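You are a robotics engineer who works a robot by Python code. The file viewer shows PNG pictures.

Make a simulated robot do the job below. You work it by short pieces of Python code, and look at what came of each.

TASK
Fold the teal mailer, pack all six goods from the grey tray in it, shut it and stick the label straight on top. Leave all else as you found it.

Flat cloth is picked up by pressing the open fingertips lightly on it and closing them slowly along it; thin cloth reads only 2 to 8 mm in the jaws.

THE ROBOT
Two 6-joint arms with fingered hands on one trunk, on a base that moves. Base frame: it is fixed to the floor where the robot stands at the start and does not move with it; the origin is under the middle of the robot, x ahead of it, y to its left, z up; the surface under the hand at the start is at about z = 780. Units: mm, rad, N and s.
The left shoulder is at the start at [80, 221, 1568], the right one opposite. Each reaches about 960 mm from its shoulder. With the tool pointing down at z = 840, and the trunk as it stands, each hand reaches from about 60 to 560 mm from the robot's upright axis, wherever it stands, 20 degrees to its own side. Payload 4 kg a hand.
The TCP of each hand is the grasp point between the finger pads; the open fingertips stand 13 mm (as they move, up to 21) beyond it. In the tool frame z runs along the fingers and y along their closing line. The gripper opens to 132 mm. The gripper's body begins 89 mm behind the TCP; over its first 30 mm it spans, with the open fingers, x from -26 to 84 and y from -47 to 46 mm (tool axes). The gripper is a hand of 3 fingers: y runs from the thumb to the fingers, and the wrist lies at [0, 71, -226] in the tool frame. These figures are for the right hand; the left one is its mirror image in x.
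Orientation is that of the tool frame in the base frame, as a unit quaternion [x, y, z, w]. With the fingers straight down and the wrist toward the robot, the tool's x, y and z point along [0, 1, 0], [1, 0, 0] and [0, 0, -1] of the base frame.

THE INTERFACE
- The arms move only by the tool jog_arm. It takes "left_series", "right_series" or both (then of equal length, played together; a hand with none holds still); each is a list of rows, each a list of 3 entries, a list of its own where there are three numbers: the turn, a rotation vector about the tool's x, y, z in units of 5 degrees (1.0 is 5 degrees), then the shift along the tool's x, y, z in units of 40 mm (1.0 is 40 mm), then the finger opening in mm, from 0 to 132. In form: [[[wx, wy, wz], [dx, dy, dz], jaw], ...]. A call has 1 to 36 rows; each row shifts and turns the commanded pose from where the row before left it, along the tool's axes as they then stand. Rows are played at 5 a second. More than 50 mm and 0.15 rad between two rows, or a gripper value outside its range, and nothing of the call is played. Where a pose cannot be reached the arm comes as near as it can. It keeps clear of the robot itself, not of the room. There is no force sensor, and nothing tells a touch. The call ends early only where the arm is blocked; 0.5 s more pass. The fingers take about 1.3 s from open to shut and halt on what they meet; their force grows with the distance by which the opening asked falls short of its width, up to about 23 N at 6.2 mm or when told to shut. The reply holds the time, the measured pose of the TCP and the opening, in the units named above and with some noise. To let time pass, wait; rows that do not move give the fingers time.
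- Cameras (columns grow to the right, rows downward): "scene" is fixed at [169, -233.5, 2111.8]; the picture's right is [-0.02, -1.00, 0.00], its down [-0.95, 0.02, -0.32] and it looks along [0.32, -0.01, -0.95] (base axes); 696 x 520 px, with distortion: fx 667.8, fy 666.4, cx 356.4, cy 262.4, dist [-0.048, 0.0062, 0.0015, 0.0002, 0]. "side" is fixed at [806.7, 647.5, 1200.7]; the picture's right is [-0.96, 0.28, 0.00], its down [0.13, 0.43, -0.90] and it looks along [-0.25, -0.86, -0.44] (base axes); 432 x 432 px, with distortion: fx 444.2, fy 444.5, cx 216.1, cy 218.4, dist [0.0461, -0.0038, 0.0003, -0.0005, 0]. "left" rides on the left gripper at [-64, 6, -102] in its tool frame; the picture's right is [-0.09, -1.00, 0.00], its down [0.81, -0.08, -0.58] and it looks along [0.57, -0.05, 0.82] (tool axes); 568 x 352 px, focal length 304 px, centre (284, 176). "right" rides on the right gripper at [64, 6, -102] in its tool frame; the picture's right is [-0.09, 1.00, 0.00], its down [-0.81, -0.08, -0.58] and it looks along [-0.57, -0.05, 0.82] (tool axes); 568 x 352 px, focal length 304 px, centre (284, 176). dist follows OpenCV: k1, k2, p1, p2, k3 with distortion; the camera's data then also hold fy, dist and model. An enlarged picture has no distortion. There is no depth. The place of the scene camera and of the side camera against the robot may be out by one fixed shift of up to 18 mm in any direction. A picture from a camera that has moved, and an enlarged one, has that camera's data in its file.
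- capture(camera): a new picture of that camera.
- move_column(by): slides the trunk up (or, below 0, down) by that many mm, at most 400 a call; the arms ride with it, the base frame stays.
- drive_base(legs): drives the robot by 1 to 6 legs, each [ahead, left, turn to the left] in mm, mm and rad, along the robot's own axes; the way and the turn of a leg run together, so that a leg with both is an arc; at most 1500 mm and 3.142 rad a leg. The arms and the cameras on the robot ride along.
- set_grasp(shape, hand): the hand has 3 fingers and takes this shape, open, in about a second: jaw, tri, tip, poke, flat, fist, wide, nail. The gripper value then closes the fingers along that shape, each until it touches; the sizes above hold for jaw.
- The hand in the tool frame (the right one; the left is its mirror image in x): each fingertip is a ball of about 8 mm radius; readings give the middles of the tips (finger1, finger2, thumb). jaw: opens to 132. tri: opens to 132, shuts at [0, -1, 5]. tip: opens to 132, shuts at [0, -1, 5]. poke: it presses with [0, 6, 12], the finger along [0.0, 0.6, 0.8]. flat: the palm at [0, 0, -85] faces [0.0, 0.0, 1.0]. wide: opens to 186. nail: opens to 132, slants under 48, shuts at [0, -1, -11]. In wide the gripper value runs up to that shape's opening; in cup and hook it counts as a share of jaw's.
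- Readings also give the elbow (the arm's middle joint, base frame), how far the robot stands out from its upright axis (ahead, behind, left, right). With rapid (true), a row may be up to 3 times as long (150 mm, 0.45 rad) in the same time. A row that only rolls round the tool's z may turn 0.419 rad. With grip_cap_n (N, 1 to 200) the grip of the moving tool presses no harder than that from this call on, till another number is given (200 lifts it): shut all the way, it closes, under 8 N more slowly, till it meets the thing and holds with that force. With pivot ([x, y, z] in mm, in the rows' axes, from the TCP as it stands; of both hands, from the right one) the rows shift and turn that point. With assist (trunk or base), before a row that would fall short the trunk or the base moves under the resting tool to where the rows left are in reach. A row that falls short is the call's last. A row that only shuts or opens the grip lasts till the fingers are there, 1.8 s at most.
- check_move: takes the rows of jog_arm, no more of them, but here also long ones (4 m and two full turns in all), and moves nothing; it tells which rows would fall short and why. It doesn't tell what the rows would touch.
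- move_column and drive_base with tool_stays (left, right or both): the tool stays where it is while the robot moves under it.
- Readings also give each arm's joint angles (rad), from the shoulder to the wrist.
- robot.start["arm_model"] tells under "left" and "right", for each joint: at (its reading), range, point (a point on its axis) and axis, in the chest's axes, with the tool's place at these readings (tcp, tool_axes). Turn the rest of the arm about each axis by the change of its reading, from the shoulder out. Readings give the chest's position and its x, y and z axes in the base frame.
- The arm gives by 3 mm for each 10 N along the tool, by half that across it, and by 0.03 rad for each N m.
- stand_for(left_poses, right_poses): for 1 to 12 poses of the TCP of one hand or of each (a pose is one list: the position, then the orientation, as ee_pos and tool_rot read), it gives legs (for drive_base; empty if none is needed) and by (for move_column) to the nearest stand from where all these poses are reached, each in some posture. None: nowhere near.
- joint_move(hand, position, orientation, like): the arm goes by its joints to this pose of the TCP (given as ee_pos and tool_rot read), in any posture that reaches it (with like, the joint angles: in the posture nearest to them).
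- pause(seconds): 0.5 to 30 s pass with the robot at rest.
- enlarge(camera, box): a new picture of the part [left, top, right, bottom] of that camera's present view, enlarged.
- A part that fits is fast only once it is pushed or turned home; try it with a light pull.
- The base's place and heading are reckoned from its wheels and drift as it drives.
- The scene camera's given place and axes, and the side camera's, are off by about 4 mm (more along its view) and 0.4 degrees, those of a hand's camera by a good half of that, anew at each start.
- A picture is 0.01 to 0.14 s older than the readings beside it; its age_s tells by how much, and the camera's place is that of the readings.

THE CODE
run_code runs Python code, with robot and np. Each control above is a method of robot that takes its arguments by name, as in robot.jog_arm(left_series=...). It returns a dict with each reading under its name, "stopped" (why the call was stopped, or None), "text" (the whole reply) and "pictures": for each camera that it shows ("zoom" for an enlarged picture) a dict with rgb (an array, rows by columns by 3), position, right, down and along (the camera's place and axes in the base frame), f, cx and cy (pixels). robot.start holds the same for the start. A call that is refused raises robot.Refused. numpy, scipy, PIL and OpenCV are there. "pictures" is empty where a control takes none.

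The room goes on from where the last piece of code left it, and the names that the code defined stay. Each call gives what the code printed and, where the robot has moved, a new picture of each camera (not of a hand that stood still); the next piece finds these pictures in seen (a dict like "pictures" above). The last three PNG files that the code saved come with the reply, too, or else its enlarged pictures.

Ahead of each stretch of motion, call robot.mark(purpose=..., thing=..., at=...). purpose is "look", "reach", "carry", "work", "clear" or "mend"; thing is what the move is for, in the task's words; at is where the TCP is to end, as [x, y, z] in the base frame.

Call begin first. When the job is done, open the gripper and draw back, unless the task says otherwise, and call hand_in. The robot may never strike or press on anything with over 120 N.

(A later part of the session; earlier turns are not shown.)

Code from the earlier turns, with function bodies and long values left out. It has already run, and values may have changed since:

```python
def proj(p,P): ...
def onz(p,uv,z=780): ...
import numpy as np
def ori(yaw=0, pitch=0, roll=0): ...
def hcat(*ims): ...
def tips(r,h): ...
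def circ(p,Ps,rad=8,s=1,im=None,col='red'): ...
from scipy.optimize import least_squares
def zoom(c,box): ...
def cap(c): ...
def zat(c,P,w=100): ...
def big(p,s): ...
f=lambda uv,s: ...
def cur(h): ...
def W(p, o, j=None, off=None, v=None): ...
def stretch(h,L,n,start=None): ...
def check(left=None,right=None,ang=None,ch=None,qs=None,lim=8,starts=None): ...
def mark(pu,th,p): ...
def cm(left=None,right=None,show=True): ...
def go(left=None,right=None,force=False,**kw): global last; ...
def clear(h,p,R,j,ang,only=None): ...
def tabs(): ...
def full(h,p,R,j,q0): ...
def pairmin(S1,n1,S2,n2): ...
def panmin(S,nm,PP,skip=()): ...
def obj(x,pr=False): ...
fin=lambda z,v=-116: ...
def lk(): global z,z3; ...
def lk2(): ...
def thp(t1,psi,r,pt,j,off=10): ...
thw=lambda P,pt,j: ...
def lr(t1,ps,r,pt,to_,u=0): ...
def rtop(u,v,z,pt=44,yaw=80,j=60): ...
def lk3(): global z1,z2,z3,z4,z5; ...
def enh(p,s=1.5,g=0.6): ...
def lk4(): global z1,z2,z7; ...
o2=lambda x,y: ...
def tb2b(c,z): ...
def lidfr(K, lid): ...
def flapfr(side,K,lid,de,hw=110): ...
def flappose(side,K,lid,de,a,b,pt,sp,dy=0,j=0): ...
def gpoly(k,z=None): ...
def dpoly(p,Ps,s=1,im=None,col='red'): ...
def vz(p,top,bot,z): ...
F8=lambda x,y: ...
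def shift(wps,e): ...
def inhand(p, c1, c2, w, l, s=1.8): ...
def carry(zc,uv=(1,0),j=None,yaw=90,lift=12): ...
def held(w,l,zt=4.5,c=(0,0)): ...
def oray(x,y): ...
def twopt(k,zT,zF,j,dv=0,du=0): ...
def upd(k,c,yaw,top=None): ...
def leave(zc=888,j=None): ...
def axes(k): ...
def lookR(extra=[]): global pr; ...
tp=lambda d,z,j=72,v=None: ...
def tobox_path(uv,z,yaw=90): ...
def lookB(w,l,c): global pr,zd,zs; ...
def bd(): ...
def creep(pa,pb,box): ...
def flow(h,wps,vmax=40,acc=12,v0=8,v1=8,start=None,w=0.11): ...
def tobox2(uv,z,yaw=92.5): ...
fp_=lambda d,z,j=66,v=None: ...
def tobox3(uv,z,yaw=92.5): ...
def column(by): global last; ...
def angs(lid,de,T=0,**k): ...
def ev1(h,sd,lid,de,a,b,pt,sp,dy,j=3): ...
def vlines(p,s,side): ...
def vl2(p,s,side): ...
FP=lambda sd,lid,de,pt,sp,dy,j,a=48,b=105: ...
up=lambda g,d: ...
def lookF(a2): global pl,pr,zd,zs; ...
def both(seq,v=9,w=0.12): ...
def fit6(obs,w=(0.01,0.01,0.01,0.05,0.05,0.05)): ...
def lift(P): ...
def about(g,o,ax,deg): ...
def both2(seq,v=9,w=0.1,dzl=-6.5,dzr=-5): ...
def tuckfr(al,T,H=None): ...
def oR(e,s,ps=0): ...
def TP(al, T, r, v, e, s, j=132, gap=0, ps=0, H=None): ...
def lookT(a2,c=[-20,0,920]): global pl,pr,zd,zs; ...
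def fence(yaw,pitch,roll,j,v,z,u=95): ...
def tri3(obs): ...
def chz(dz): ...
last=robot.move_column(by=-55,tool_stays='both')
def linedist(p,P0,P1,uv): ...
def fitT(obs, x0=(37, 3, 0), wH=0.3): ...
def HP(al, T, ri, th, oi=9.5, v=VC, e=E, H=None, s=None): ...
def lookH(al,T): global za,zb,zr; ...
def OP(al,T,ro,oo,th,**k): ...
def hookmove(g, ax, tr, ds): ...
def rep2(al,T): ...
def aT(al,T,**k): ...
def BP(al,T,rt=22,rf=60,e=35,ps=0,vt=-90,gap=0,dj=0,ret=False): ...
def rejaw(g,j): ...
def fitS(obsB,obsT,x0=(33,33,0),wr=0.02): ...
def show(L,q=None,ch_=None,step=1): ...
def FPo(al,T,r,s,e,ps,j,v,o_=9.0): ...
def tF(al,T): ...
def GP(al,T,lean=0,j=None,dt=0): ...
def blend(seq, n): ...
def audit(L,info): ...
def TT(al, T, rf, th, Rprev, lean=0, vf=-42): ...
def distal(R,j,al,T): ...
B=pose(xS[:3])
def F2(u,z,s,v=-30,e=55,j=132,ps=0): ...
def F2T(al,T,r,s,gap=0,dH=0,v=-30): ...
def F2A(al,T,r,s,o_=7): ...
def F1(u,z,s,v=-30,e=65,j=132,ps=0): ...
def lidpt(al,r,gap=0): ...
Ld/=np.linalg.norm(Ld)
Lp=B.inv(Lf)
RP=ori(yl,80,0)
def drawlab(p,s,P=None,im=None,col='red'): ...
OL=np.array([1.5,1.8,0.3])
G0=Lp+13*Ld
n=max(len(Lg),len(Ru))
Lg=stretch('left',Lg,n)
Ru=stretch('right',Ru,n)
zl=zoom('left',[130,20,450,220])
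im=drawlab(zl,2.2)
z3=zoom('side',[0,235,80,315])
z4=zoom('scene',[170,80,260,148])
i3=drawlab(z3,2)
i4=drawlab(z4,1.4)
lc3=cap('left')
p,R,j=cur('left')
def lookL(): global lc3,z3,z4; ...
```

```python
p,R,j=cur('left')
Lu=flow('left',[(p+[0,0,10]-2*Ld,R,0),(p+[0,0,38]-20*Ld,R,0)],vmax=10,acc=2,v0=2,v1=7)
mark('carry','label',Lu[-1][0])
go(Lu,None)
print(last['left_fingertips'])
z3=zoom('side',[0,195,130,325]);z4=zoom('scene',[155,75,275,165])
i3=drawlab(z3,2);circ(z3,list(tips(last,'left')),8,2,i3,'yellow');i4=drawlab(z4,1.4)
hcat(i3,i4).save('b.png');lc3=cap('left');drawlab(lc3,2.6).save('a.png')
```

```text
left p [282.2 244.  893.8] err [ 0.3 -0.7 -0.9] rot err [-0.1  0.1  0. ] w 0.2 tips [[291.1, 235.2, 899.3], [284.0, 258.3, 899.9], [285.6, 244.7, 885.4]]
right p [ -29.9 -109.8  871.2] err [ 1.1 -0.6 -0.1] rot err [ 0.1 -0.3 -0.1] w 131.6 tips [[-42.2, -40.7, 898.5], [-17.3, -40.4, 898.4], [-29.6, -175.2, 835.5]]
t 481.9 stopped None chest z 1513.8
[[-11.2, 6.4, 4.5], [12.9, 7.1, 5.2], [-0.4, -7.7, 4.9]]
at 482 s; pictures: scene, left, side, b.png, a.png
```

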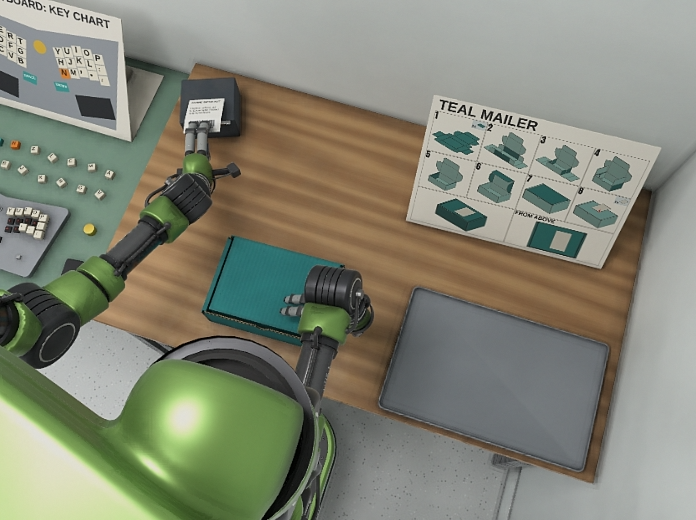

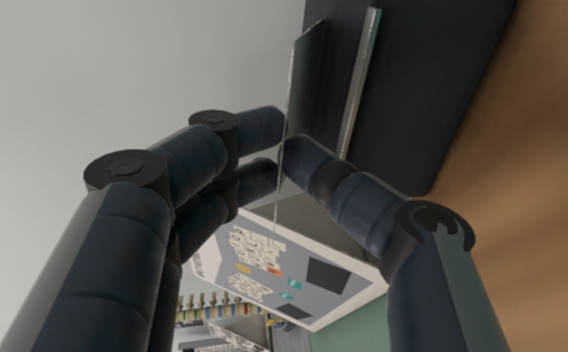

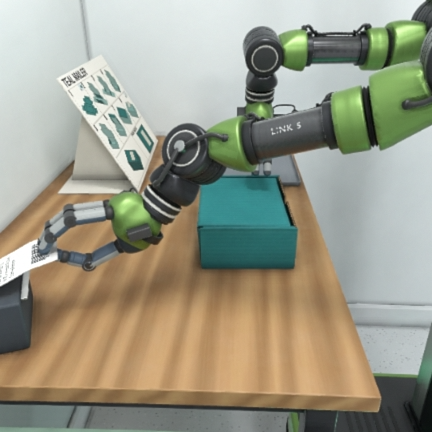

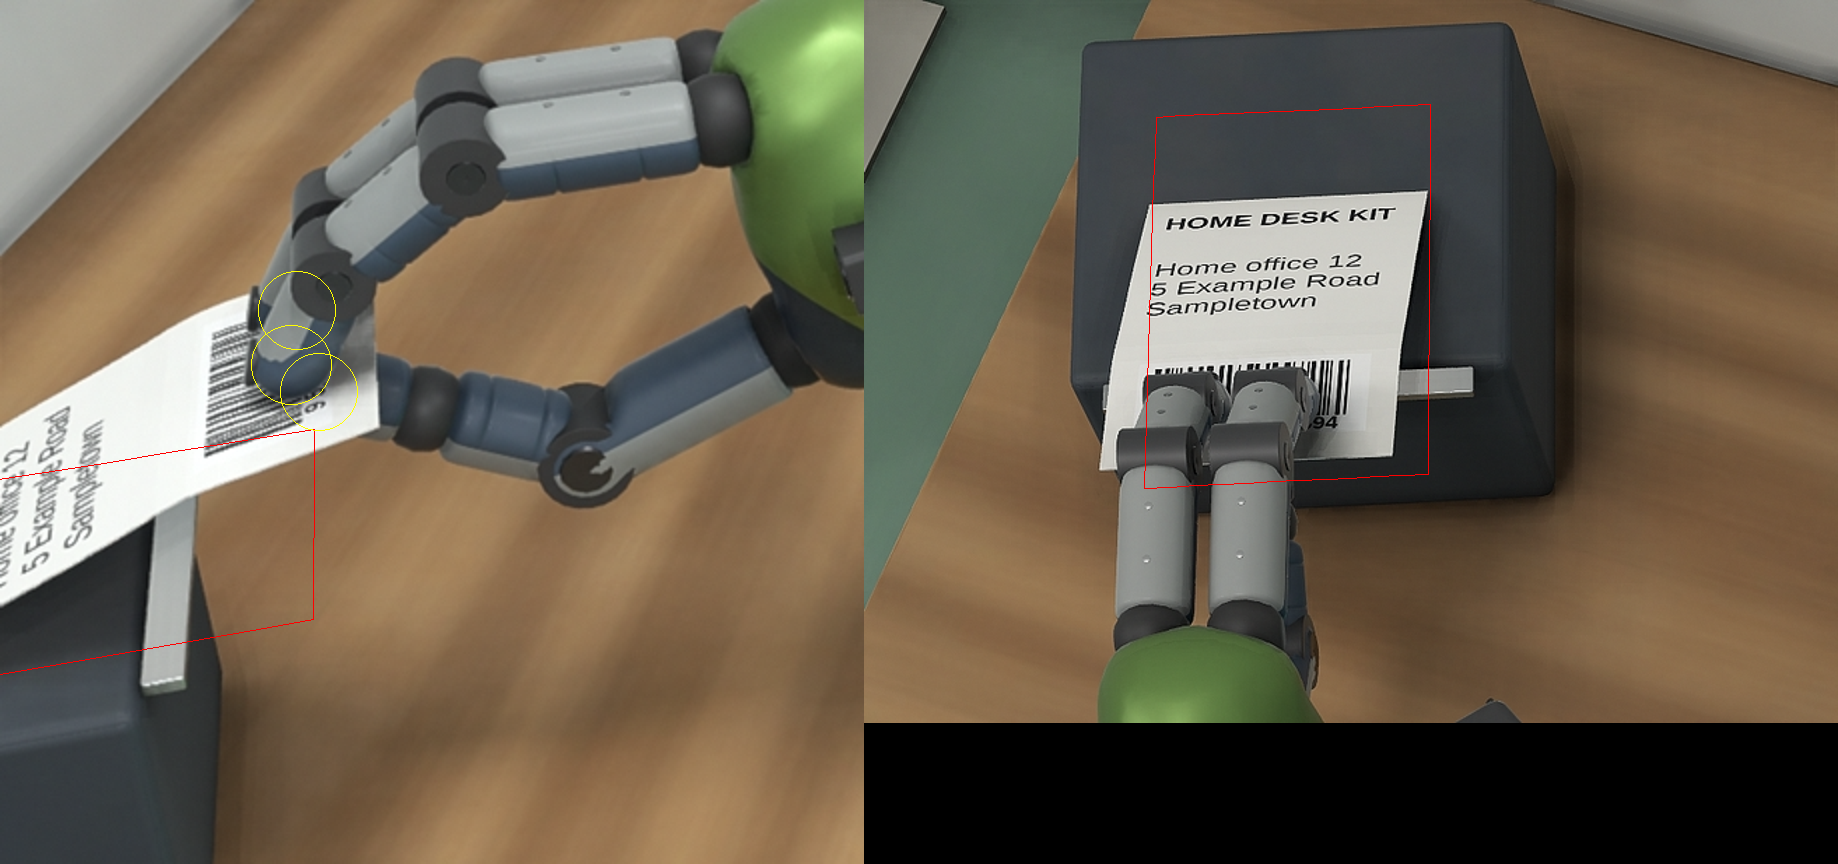

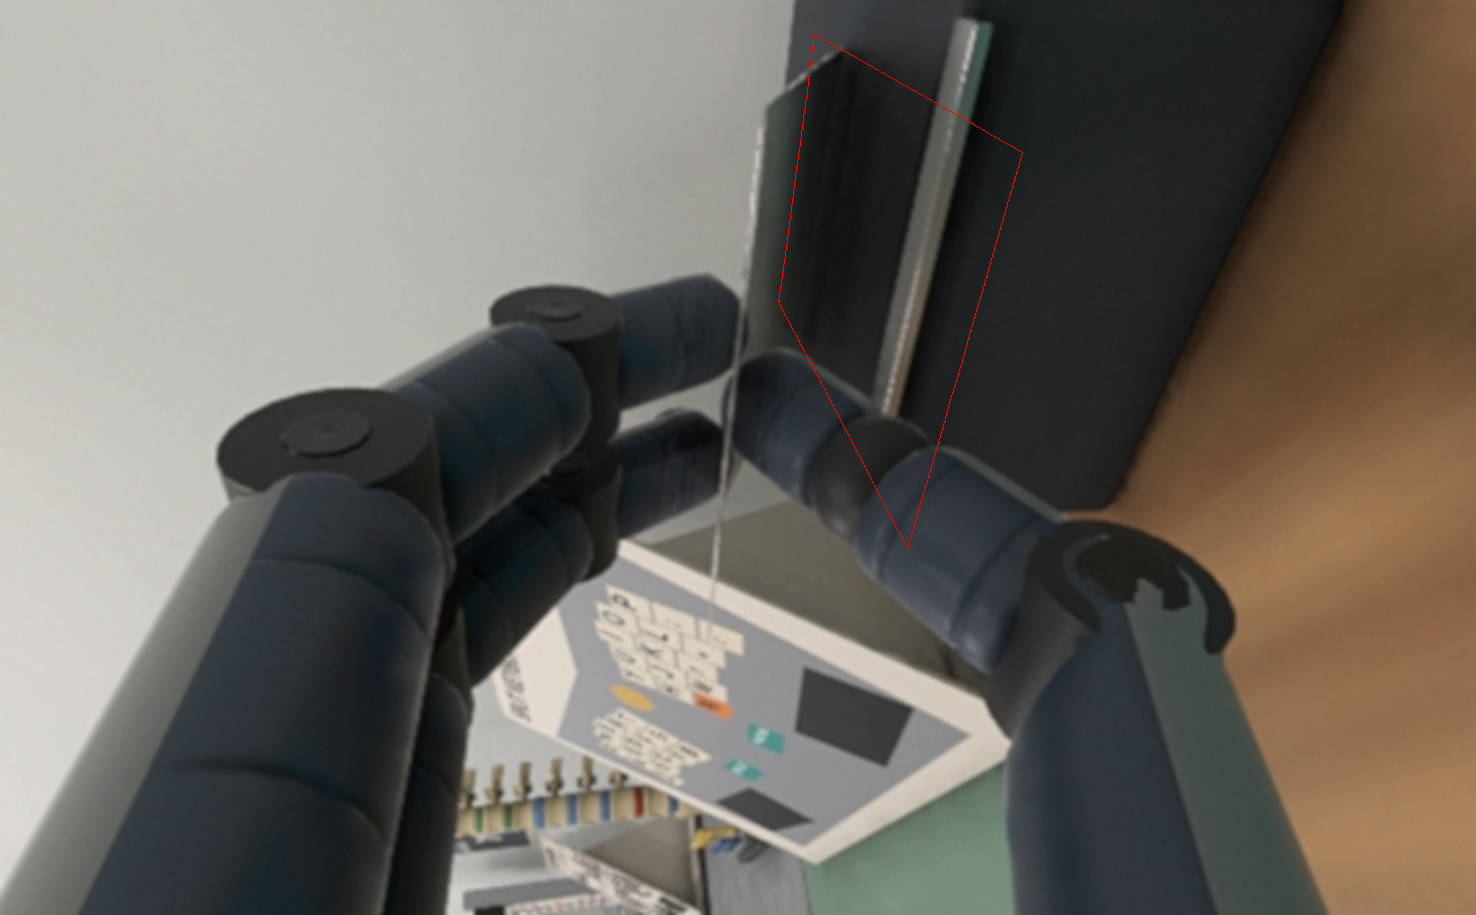

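```python
def LG(u,v,z,pit,yaw=0,j=0,roll=0): return W(np.array([u,v,z])+OL,ori(yaw,pit,roll),j,[0,0,4.5])
Lc=flow('left',[LG(250,228,935,80,17),LG(130,130,958,78,10),LG(10,18,955,76,2),LG(-36,-20,938,75,0)],vmax=36,acc=7,v0=8,v1=6)
Rw=flow('right',[F1(-10,900,0,-72),F1(26,896,0,-96)],vmax=16,acc=4,v0=5,v1=4)
print(len(Lc),len(Rw))
check(Lc,Rw,ang=aT(0,85),lim=25);cm(Lc,Rw)
# low placing poses
for pit in(55,60,65,70,75):
    for z in(880,885,890,895):
        g=LG(-37,-20,z,pit);g=(g[0]-OL,)+g[1:]
        o=[]
        for j in(0,24):
            c=clear('left',g[0],g[1],j,aT(0,85),only=['lid','F']);o.append({k:(round(v[0],1),v[1]) for k,v in c.items() if k!='table'})
        print(pit,z,str(o).replace('np.float64',''))
```

```text
17 9
rows 17 margins {'left': (np.float64(0.47), 'j1', 16), 'right': (np.float64(0.43), 'j6', 0)} max dq {'left': np.float64(0.11), 'right': np.float64(0.03)}
   hands ((45.2), 'wrist', 'elbow', 16)
check_move: every row is in reach
55 880 [{'F': ((1.4), 'thd'), 'lid': ((1.8), 'thd')}, {'F': ((-5.3), 'thd'), 'lid': ((-6.6), 'thd')}]
55 885 [{'F': ((6.3), 'thd'), 'lid': ((6.8), 'thd')}, {'F': ((-0.9), 'thd'), 'lid': ((-1.6), 'thd')}]
55 890 [{'F': ((11.2), 'thd'), 'lid': ((11.8), 'thd')}, {'F': ((3.9), 'thd'), 'lid': ((3.4), 'thd')}]
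55 895 [{'F': ((16.2), 'thd'), 'lid': ((16.8), 'thd')}, {'F': ((8.8), 'thd'), 'lid': ((8.4), 'thd')}]
60 880 [{'F': ((-1.6), 'thd'), 'lid': ((-1.0), 'thd')}, {'F': ((-9.2), 'thd'), 'lid': ((-9.5), 'thd')}]
60 885 [{'F': ((2.9), 'thd'), 'lid': ((3.6), 'thd')}, {'F': ((-5.1), 'thd'), 'lid': ((-4.5), 'thd')}]
60 890 [{'F': ((7.4), 'thd'), 'lid': ((8.4), 'thd')}, {'F': ((-0.3), 'thd'), 'lid': ((0.5), 'thd')}]
60 895 [{'F': ((12.1), 'thd'), 'lid': ((13.3), 'thd')}, {'F': ((4.6), 'thd'), 'lid': ((5.5), 'thd')}]
65 880 [{'F': ((-5.0), 'thd'), 'lid': ((-4.4), 'thd')}, {'F': ((-11.4), 'thd'), 'lid': ((-10.4), 'thd')}]
65 885 [{'F': ((-1.5), 'thd'), 'lid': ((0.1), 'thd')}, {'F': ((-9.3), 'thd'), 'lid': ((-7.3), 'thd')}]
65 890 [{'F': ((2.9), 'thd'), 'lid': ((4.9), 'thd')}, {'F': ((-4.3), 'thd'), 'lid': ((-2.3), 'thd')}]
65 895 [{'F': ((7.6), 'thd'), 'lid': ((9.8), 'thd')}, {'F': ((0.7), 'thd'), 'lid': ((2.7), 'thd')}]
70 880 [{'F': ((-7.7), 'thd'), 'lid': ((-7.9), 'thd')}, {'F': ((-9.8), 'thd'), 'lid': ((-9.7), 'thd')}]
70 885 [{'F': ((-5.8), 'thd'), 'lid': ((-3.4), 'thd')}, {'F': ((-9.8), 'thd'), 'lid': ((-10.0), 'thd')}]
70 890 [{'F': ((-1.6), 'thd'), 'lid': ((1.5), 'thd')}, {'F': ((-7.5), 'thd'), 'lid': ((-5.0), 'thd')}]
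70 895 [{'F': ((3.1), 'thd'), 'lid': ((6.4), 'thd')}, {'F': ((-2.8), 'thd'), 'lid': ((-0.3), 'thd')}]
75 880 [{'F': ((-9.8), 'thd'), 'lid': ((-10.9), 'thd')}, {'F': ((-7.3), 'thd'), 'lid': ((-9.3), 'thtip')}]
75 885 [{'F': ((-9.7), 'thd'), 'lid': ((-6.8), 'thd')}, {'F': ((-7.3), 'thd'), 'lid': ((-10.2), 'thd')}]
75 890 [{'F': ((-6.0), 'thd'), 'lid': ((-1.8), 'thd')}, {'F': ((-7.3), 'thd'), 'lid': ((-7.4), 'thd')}]
75 895 [{'F': ((-1.3), 'thd'), 'lid': ((3.2), 'thd')}, {'F': ((-5.4), 'thd'), 'lid': ((-4.6), 'thd')}]
at 482 s; pictures: scene, side
```

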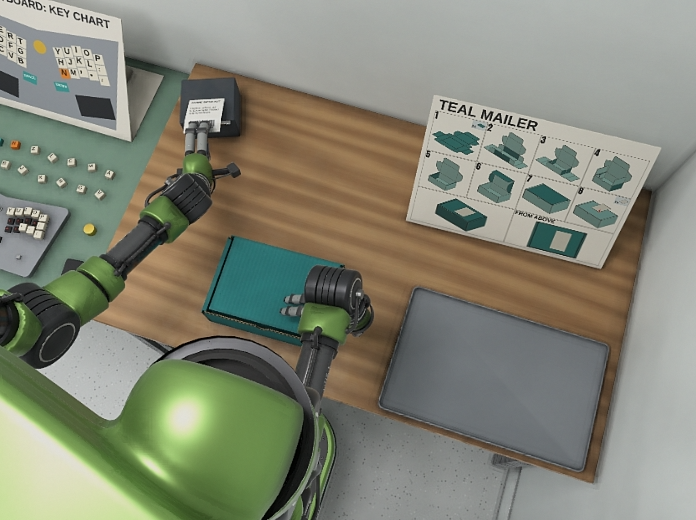

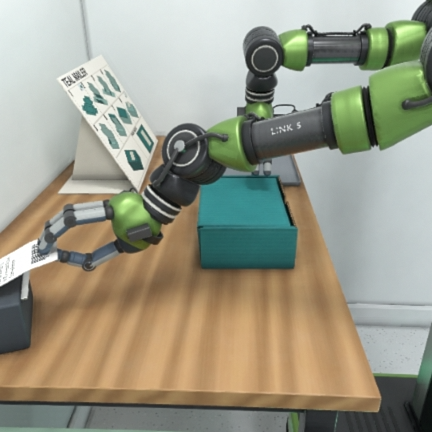

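```python
qs0=check(Lc,Rw,lim=0)
for pit,z in((75,900),(70,897),(62,891)):
  for e,s,ps in((65,0,0),(55,0,0),(60,-8,0),(60,0,-20),(60,0,20)):
    gl=LG(-37,-20,z,pit);gr=F1(26,869,s,-20,e,132,ps)
    print(pit,e,s,ps,end=' ')
    q=check([gl[:3]],[gr[:3]],ang=aT(0,85),qs=qs0,lim=-50)
print(B.inv(last['right_elbow']),B.inv(last['left_elbow']))
```

```text
rows 17 margins {'left': (np.float64(0.47), 'j1', 16), 'right': (np.float64(0.43), 'j6', 0)} max dq {'left': np.float64(0.11), 'right': np.float64(0.03)}
   hands ((45.2), 'wrist', 'elbow', 16)
75 65 0 0 rows 1 margins {'left': (np.float64(0.47), 'j1', 0), 'right': (np.float64(0.47), 'j6', 0)} max dq {'left': 0, 'right': 0}
   hands ((43.9), 'f1tip', 'f1m', 0)
75 55 0 0 rows 1 margins {'left': (np.float64(0.47), 'j1', 0), 'right': (np.float64(0.56), 'j6', 0)} max dq {'left': 0, 'right': 0}
   hands ((46.0), 'f1tip', 'f1d', 0)
75 60 -8 0 rows 1 margins {'left': (np.float64(0.47), 'j1', 0), 'right': (np.float64(0.4), 'j6', 0)} max dq {'left': 0, 'right': 0}
   hands ((47.6), 'f1tip', 'f1d', 0)
75 60 0 -20 rows 1 margins {'left': (np.float64(0.47), 'j1', 0), 'right': (np.float64(0.58), 'j6', 0)} max dq {'left': 0, 'right': 0}
   hands ((49.7), 'f1tip', 'f1d', 0)
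75 60 0 20 rows 1 margins {'left': (np.float64(0.47), 'j1', 0), 'right': (np.float64(0.47), 'j6', 0)} max dq {'left': 0, 'right': 0}
   hands ((33.0), 'f1tip', 'f1m', 0)
70 65 0 0 rows 1 margins {'left': (np.float64(0.5), 'j1', 0), 'right': (np.float64(0.47), 'j6', 0)} max dq {'left': 0, 'right': 0}
   hands ((34.9), 'wrist', 'fore', 0)
70 55 0 0 rows 1 margins {'left': (np.float64(0.5), 'j1', 0), 'right': (np.float64(0.56), 'j6', 0)} max dq {'left': 0, 'right': 0}
   hands ((42.5), 'wrist', 'fore', 0)
70 60 -8 0 rows 1 margins {'left': (np.float64(0.5), 'j1', 0), 'right': (np.float64(0.4), 'j6', 0)} max dq {'left': 0, 'right': 0}
   hands ((45.9), 'f1tip', 'f1d', 0)
70 60 0 -20 rows 1 margins {'left': (np.float64(0.5), 'j1', 0), 'right': (np.float64(0.58), 'j6', 0)} max dq {'left': 0, 'right': 0}
   hands ((47.2), 'wrist', 'elbow', 0)
70 60 0 20 rows 1 margins {'left': (np.float64(0.5), 'j1', 0), 'right': (np.float64(0.47), 'j6', 0)} max dq {'left': 0, 'right': 0}
   hands ((32.0), 'f1tip', 'f1m', 0)
62 65 0 0 rows 1 margins {'left': (np.float64(0.57), 'j1', 0), 'right': (np.float64(0.47), 'j6', 0)} max dq {'left': 0, 'right': 0}
   hands ((25.3), 'wrist', 'fore', 0)
62 55 0 0 rows 1 margins {'left': (np.float64(0.57), 'j1', 0), 'right': (np.float64(0.56), 'j6', 0)} max dq {'left': 0, 'right': 0}
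   hands ((34.3), 'wrist', 'fore', 0)
62 60 -8 0 rows 1 margins {'left': (np.float64(0.57), 'j1', 0), 'right': (np.float64(0.4), 'j6', 0)} max dq {'left': 0, 'right': 0}
   hands ((34.2), 'wrist', 'fore', 0)
62 60 0 -20 rows 1 margins {'left': (np.float64(0.57), 'j1', 0), 'right': (np.float64(0.58), 'j6', 0)} max dq {'left': 0, 'right': 0}
   hands ((34.5), 'wrist', 'fore', 0)
62 60 0 20 rows 1 margins {'left': (np.float64(0.57), 'j1', 0), 'right': (np.float64(0.47), 'j6', 0)} max dq {'left': 0, 'right': 0}
   hands ((29.0), 'wrist', 'fore', 0)
[-373.90319709 -157.59125876 1145.3       ] [-219.99787888  267.72298158 1141.1       ]
at 482 s; pictures: none, as the robot has not moved
```

```python
Rw=flow('right',[F1(-10,900,0,-72,63,132,-5),F1(26,896,0,-96,61,132,-10)],vmax=16,acc=4,v0=5,v1=4)
check(Lc,Rw,ang=aT(0,85),lim=25)
mark('carry','label',Lc[-1][0])
go(Lc,Rw)
def lookP():
    global z3,z4,lc3,zr
    z3=zat('side',[0,-20,885],130);z4=zat('scene',[5,-10,870],160);lc3=cap('left');zr=cap('right')
    big(z3,2.6).save('a.png');big(z4,2).save('b.png');hcat(big(lc3,1.6),big(zr,1.6)).save('c.png')
lookP()
```

```text
rows 17 margins {'left': (np.float64(0.47), 'j1', 16), 'right': (np.float64(0.43), 'j6', 0)} max dq {'left': np.float64(0.11), 'right': np.float64(0.06)}
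   hands ((40.8), 'wrist', 'elbow', 16)
left p [-38.8 -19.9 941.5] err [ 0.  -1.7  2. ] rot err [-0.2  0.2  0.1] w 0.2 tips [[-32.8, -31.1, 946.5], [-31.9, -7.0, 947.0], [-36.1, -20.3, 932.8]]
right p [  50.6 -159.   864.5] err [ 2.1 -0.9  0. ] rot err [ 0.1 -0.1  0.1] w 131.6 tips [[26.7, -95.3, 896.6], [51.1, -90.5, 896.4], [62.0, -220.8, 824.4]]
t 485.7 stopped None chest z 1513.4
at 486 s; pictures: scene, right, left, side, a.png, b.png, c.png
```

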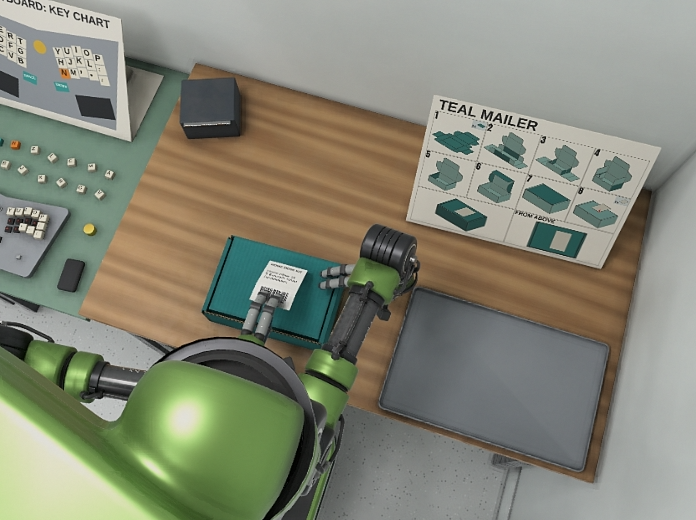

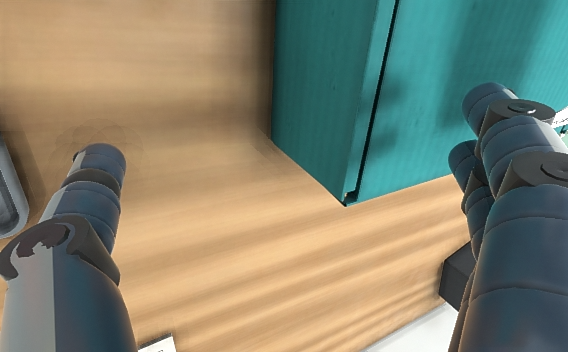

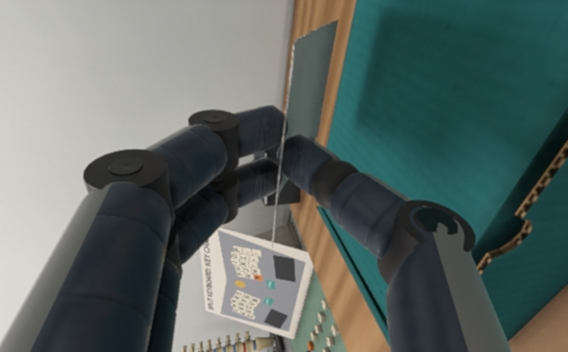

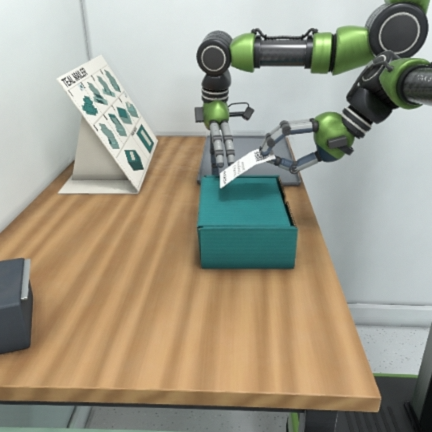

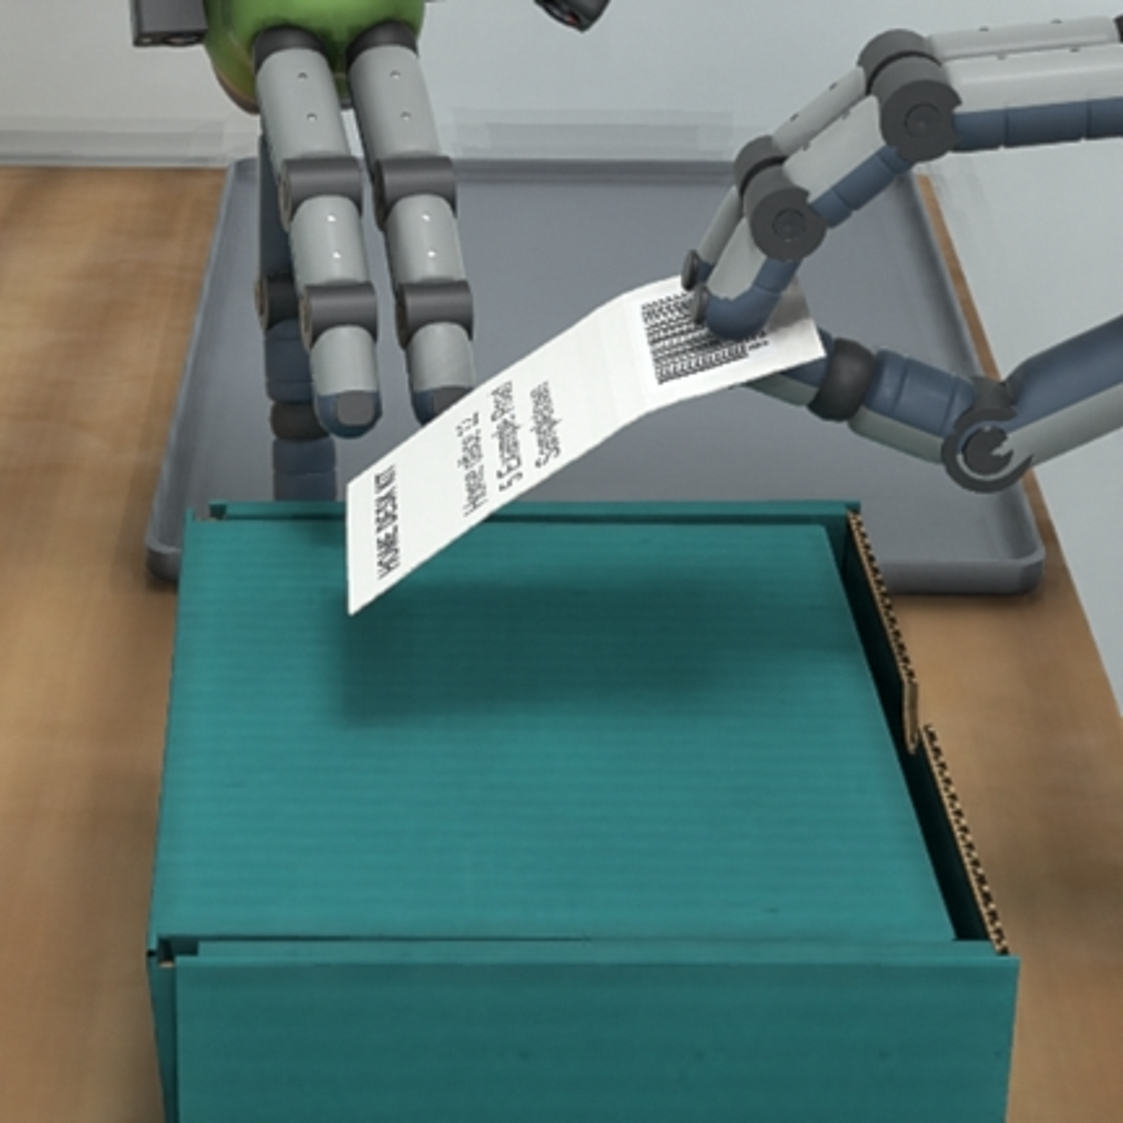

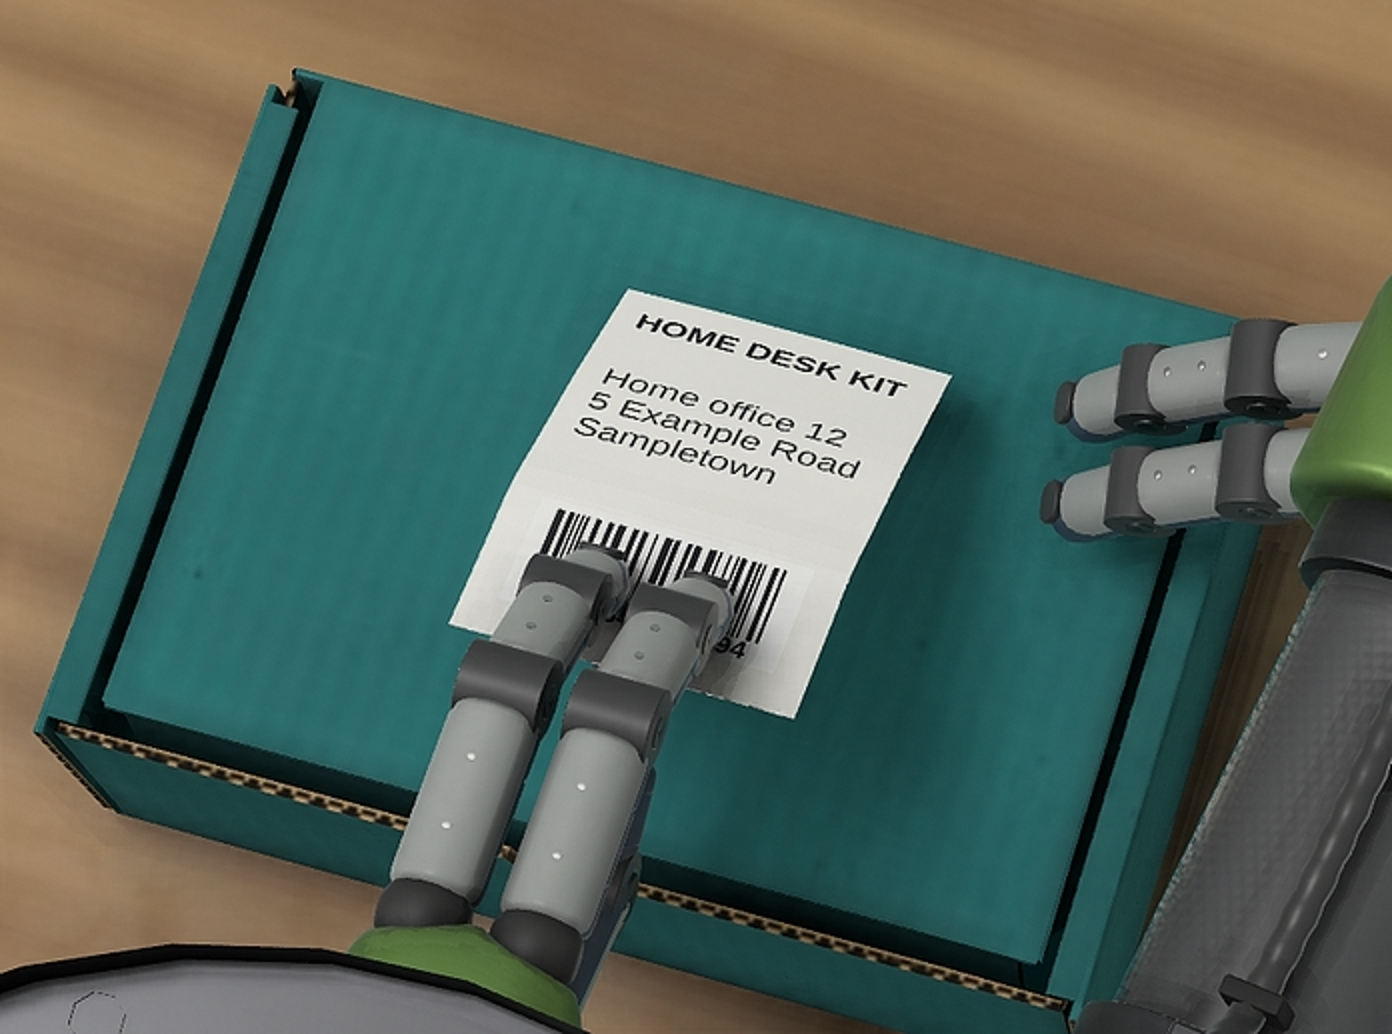

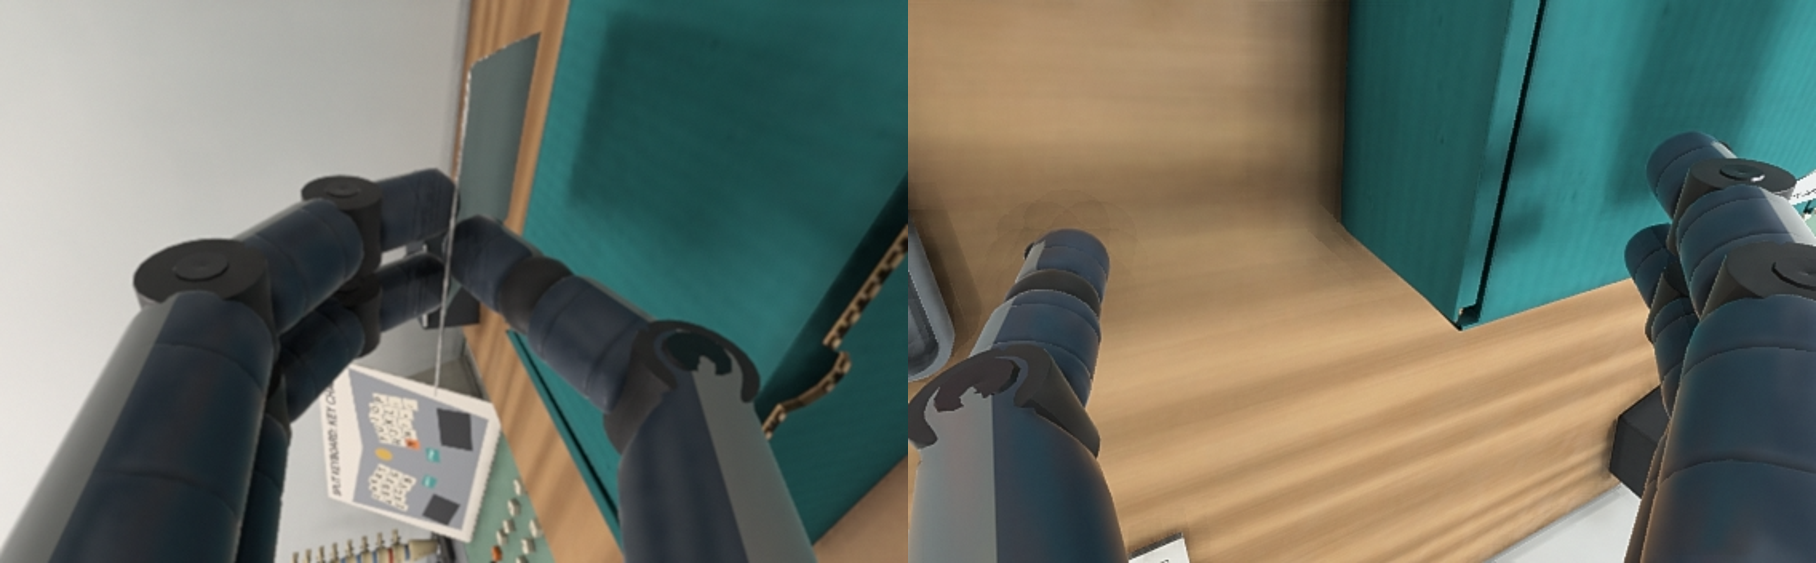

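```python
def T3(*obs):
    A_=np.zeros((3,3));b_=np.zeros(3)
    s=least_squares(lambda P:np.concatenate([(proj(p,B(P))-uv)*((B(P)-p['position'])@p['along'])/p['f'] for p,uv in obs]),np.array([0,0,880.]));return s.x,s.fun
pts={'FL':((628,289),(351,614)),'FR':((952,375),(347,485)),'NL':((449,624),(826,356)),'lidFR':((1041,963),(828,527))}
Q={}
for k,(a,b) in pts.items():
    Q[k],r=T3((z4,f(a,2)),(z3,f(b,2.6)));print(k,Q[k].round(1),r.round(1))
def on(p,uv,s,z): return B.inv(onz(p,f(uv,s),z))
print('NR',on(z4,(795,718),2,Q['NL'][2]).round(1))
for k,uv,z in(('lidBL',(322,81),860),('lidFL',(104,704),858),('lidFR',(1041,963),858),('back edge right',(1232,316),860),('wall BL',(270,86),861.5),('wall FL',(35,730),861.5),('F left',(60,728),860),('F right',(1063,1004),860)):print(k,on(z4,uv,2,z).round(1))
```

```text
FL [ 47.9  18.9 889. ] [ 0.2 -0.4  0.4  0.1]
FR [ 48.3 -57.4 889.1] [ 0.2 -0.6  0.6  0.2]
NL [-49.6  18.6 945.9] [ 0.3 -0.6  0.7  0.2]
lidFR [ -69.2 -111.4  857.9] [-0.1  0.2 -0.2 -0. ]
NR [-50.1 -57.5 945.9]
lidBL [ 85.4 110.4 860. ]
lidFL [-69.4 109.  858. ]
lidFR [ -69.1 -111.4  858. ]
back edge right [  87.1 -110.1  860. ]
wall BL [ 80.5 121.3 861.5]
wall FL [-80.  120.8 861.5]
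F left [-77.7 116.  860. ]
F right [ -77. -119.  860.]
at 486 s; pictures: none, as the robot has not moved
```

```python
OL=np.array([0.2,1.7,-1.8])
Ld_=flow('left',[LG(-22,-20,922,75,0.2),LG(-19.5,-20,910,73.5,0.2),LG(-24,-20,898,68,0.2),LG(-28.5,-20,888.5,63,0.2)],vmax=9,acc=2,v0=4,v1=3,w=0.05)
Rw2=flow('right',[F1(31,892,0,-66,61,132,-10)],vmax=6,acc=1,v0=2,v1=3)
Rw2=stretch('right',Rw2,len(Ld_))
check(Ld_,Rw2,ang=aT(0,85),lim=12)
mark('carry','label',Ld_[-1][0])
go(Ld_,Rw2)
lookP()
```

```text
rows 10 margins {'left': (np.float64(0.48), 'j1', 0), 'right': (np.float64(0.5), 'j6', 1)} max dq {'left': np.float64(0.05), 'right': np.float64(0.01)}
   hands ((43.5), 'wrist', 'elbow', 0); left/thd/F (0.7, 9); left/thd/lid (2.5, 9); left/thd/T (2.5, 9); left/thtip/lid (10.1, 9)
left p [-32.4 -19.4 891.3] err [-0.1 -1.1  2.6] rot err [ 0.1  0.2 -0.1] w 0.2 tips [[-25.8, -31.2, 894.6], [-25.5, -7.6, 894.4], [-31.5, -19.8, 882.2]]
right p [  54.  -129.6  861.2] err [ 0.6 -1.5  0.7] rot err [-0.   0.   0.1] w 131.6 tips [[30.1, -65.8, 893.2], [54.6, -61.0, 892.9], [65.4, -191.4, 821.2]]
t 488.2 stopped None chest z 1513.4
at 488 s; pictures: scene, right, left, side, a.png, b.png, c.png
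```

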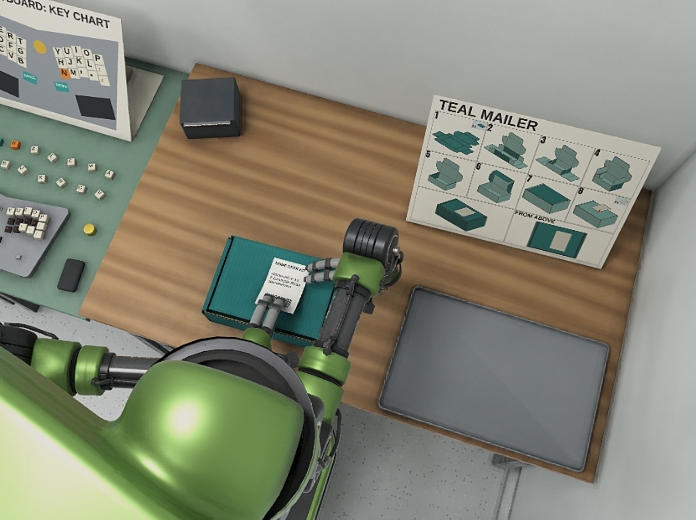

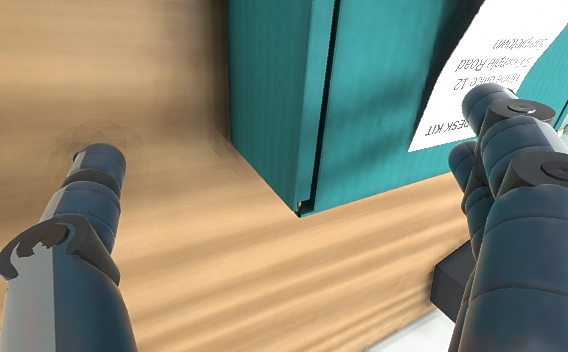

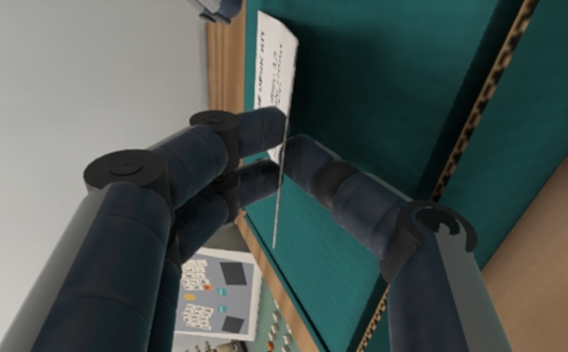

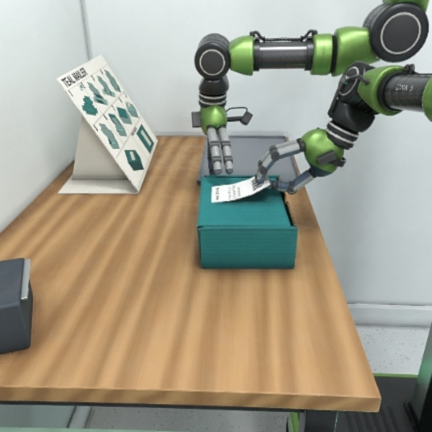

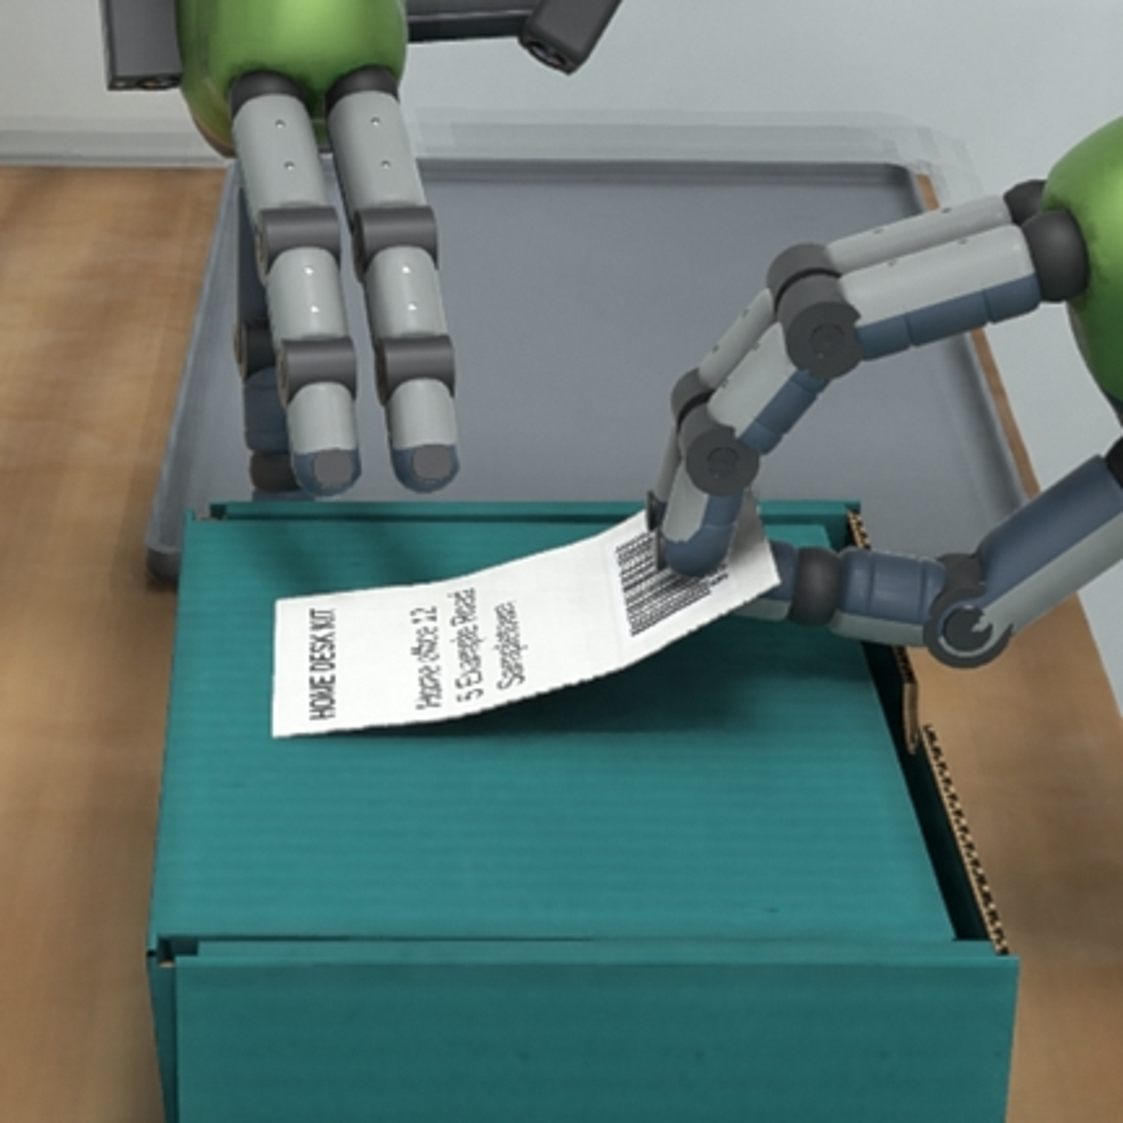

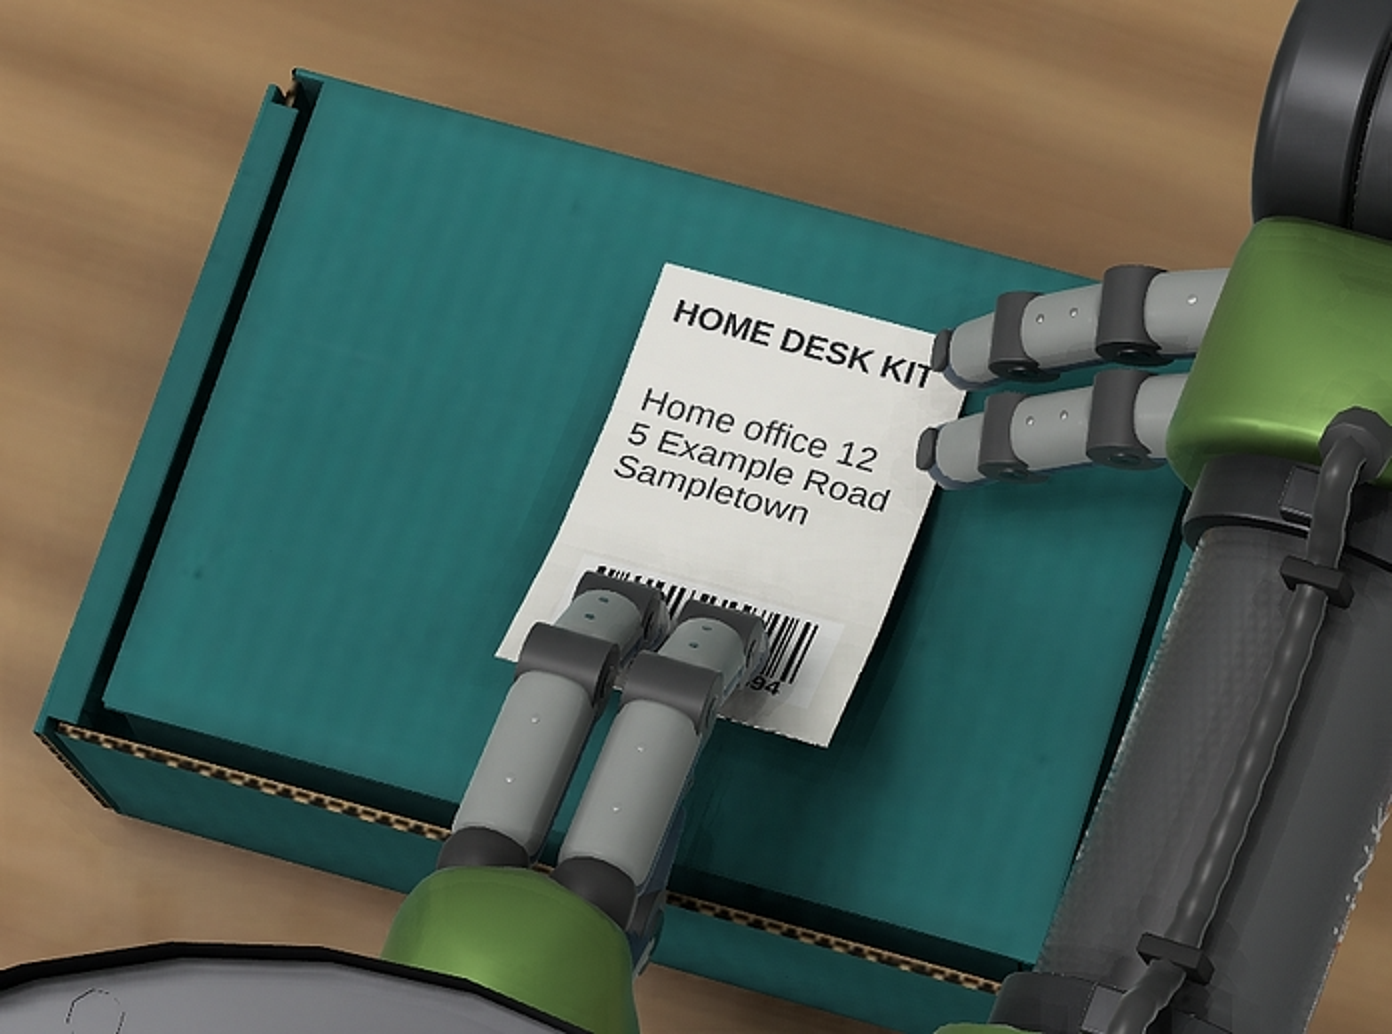

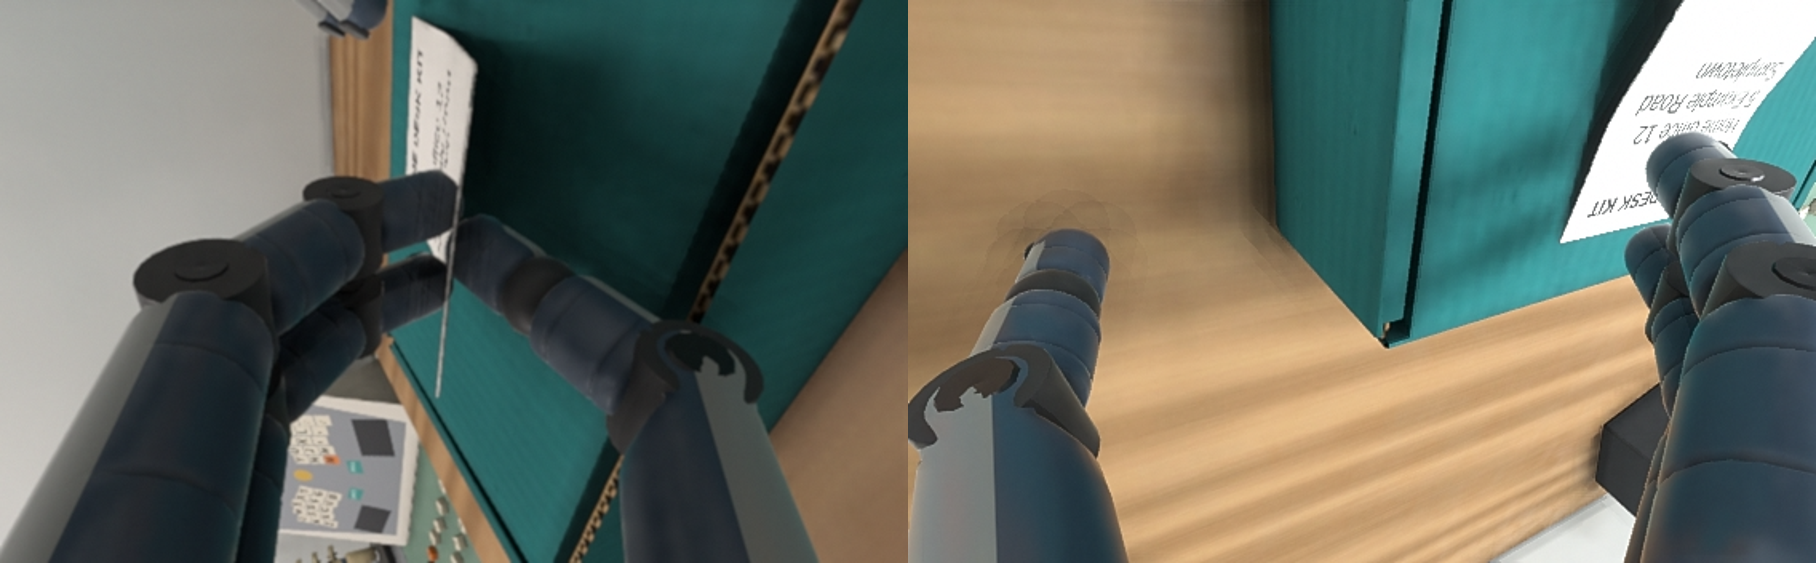

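```python
for k,(a,b) in {'FL':((666,263),(273,737)),'NL':((495,657),(780,583))}.items():
    Q[k],r=T3((z4,f(a,2)),(z3,f(b,2.6)));print(k,Q[k].round(1),r.round(1))
print('FR side',on(z3,(276,601),2.6,Q['FL'][2]).round(1),'far edge pt',on(z4,(935,334),2,Q['FL'][2]).round(1),'NR',on(z4,(828,747),2,Q['NL'][2]).round(1))
print('FR tri',T3((zr,f((1562-908,243),1.6)),(z3,f((276,601),2.6))))
```

```text
FL [ 64.6  19.  860.5] [ 0.1 -0.4  0.4  0.1]
NL [-42.8  18.7 895.9] [ 0.3 -0.6  0.7  0.2]
FR side [ 65.3 -57.6 860.5] far edge pt [ 64.3 -45.8 860.5] NR [-43.2 -57.5 895.9]
FR tri (array([ 65.1353814 , -53.60304233, 862.07089405]), array([0.00113353, 0.1500728 , 0.13523596, 0.06585165]))
at 488 s; pictures: none, as the robot has not moved
```

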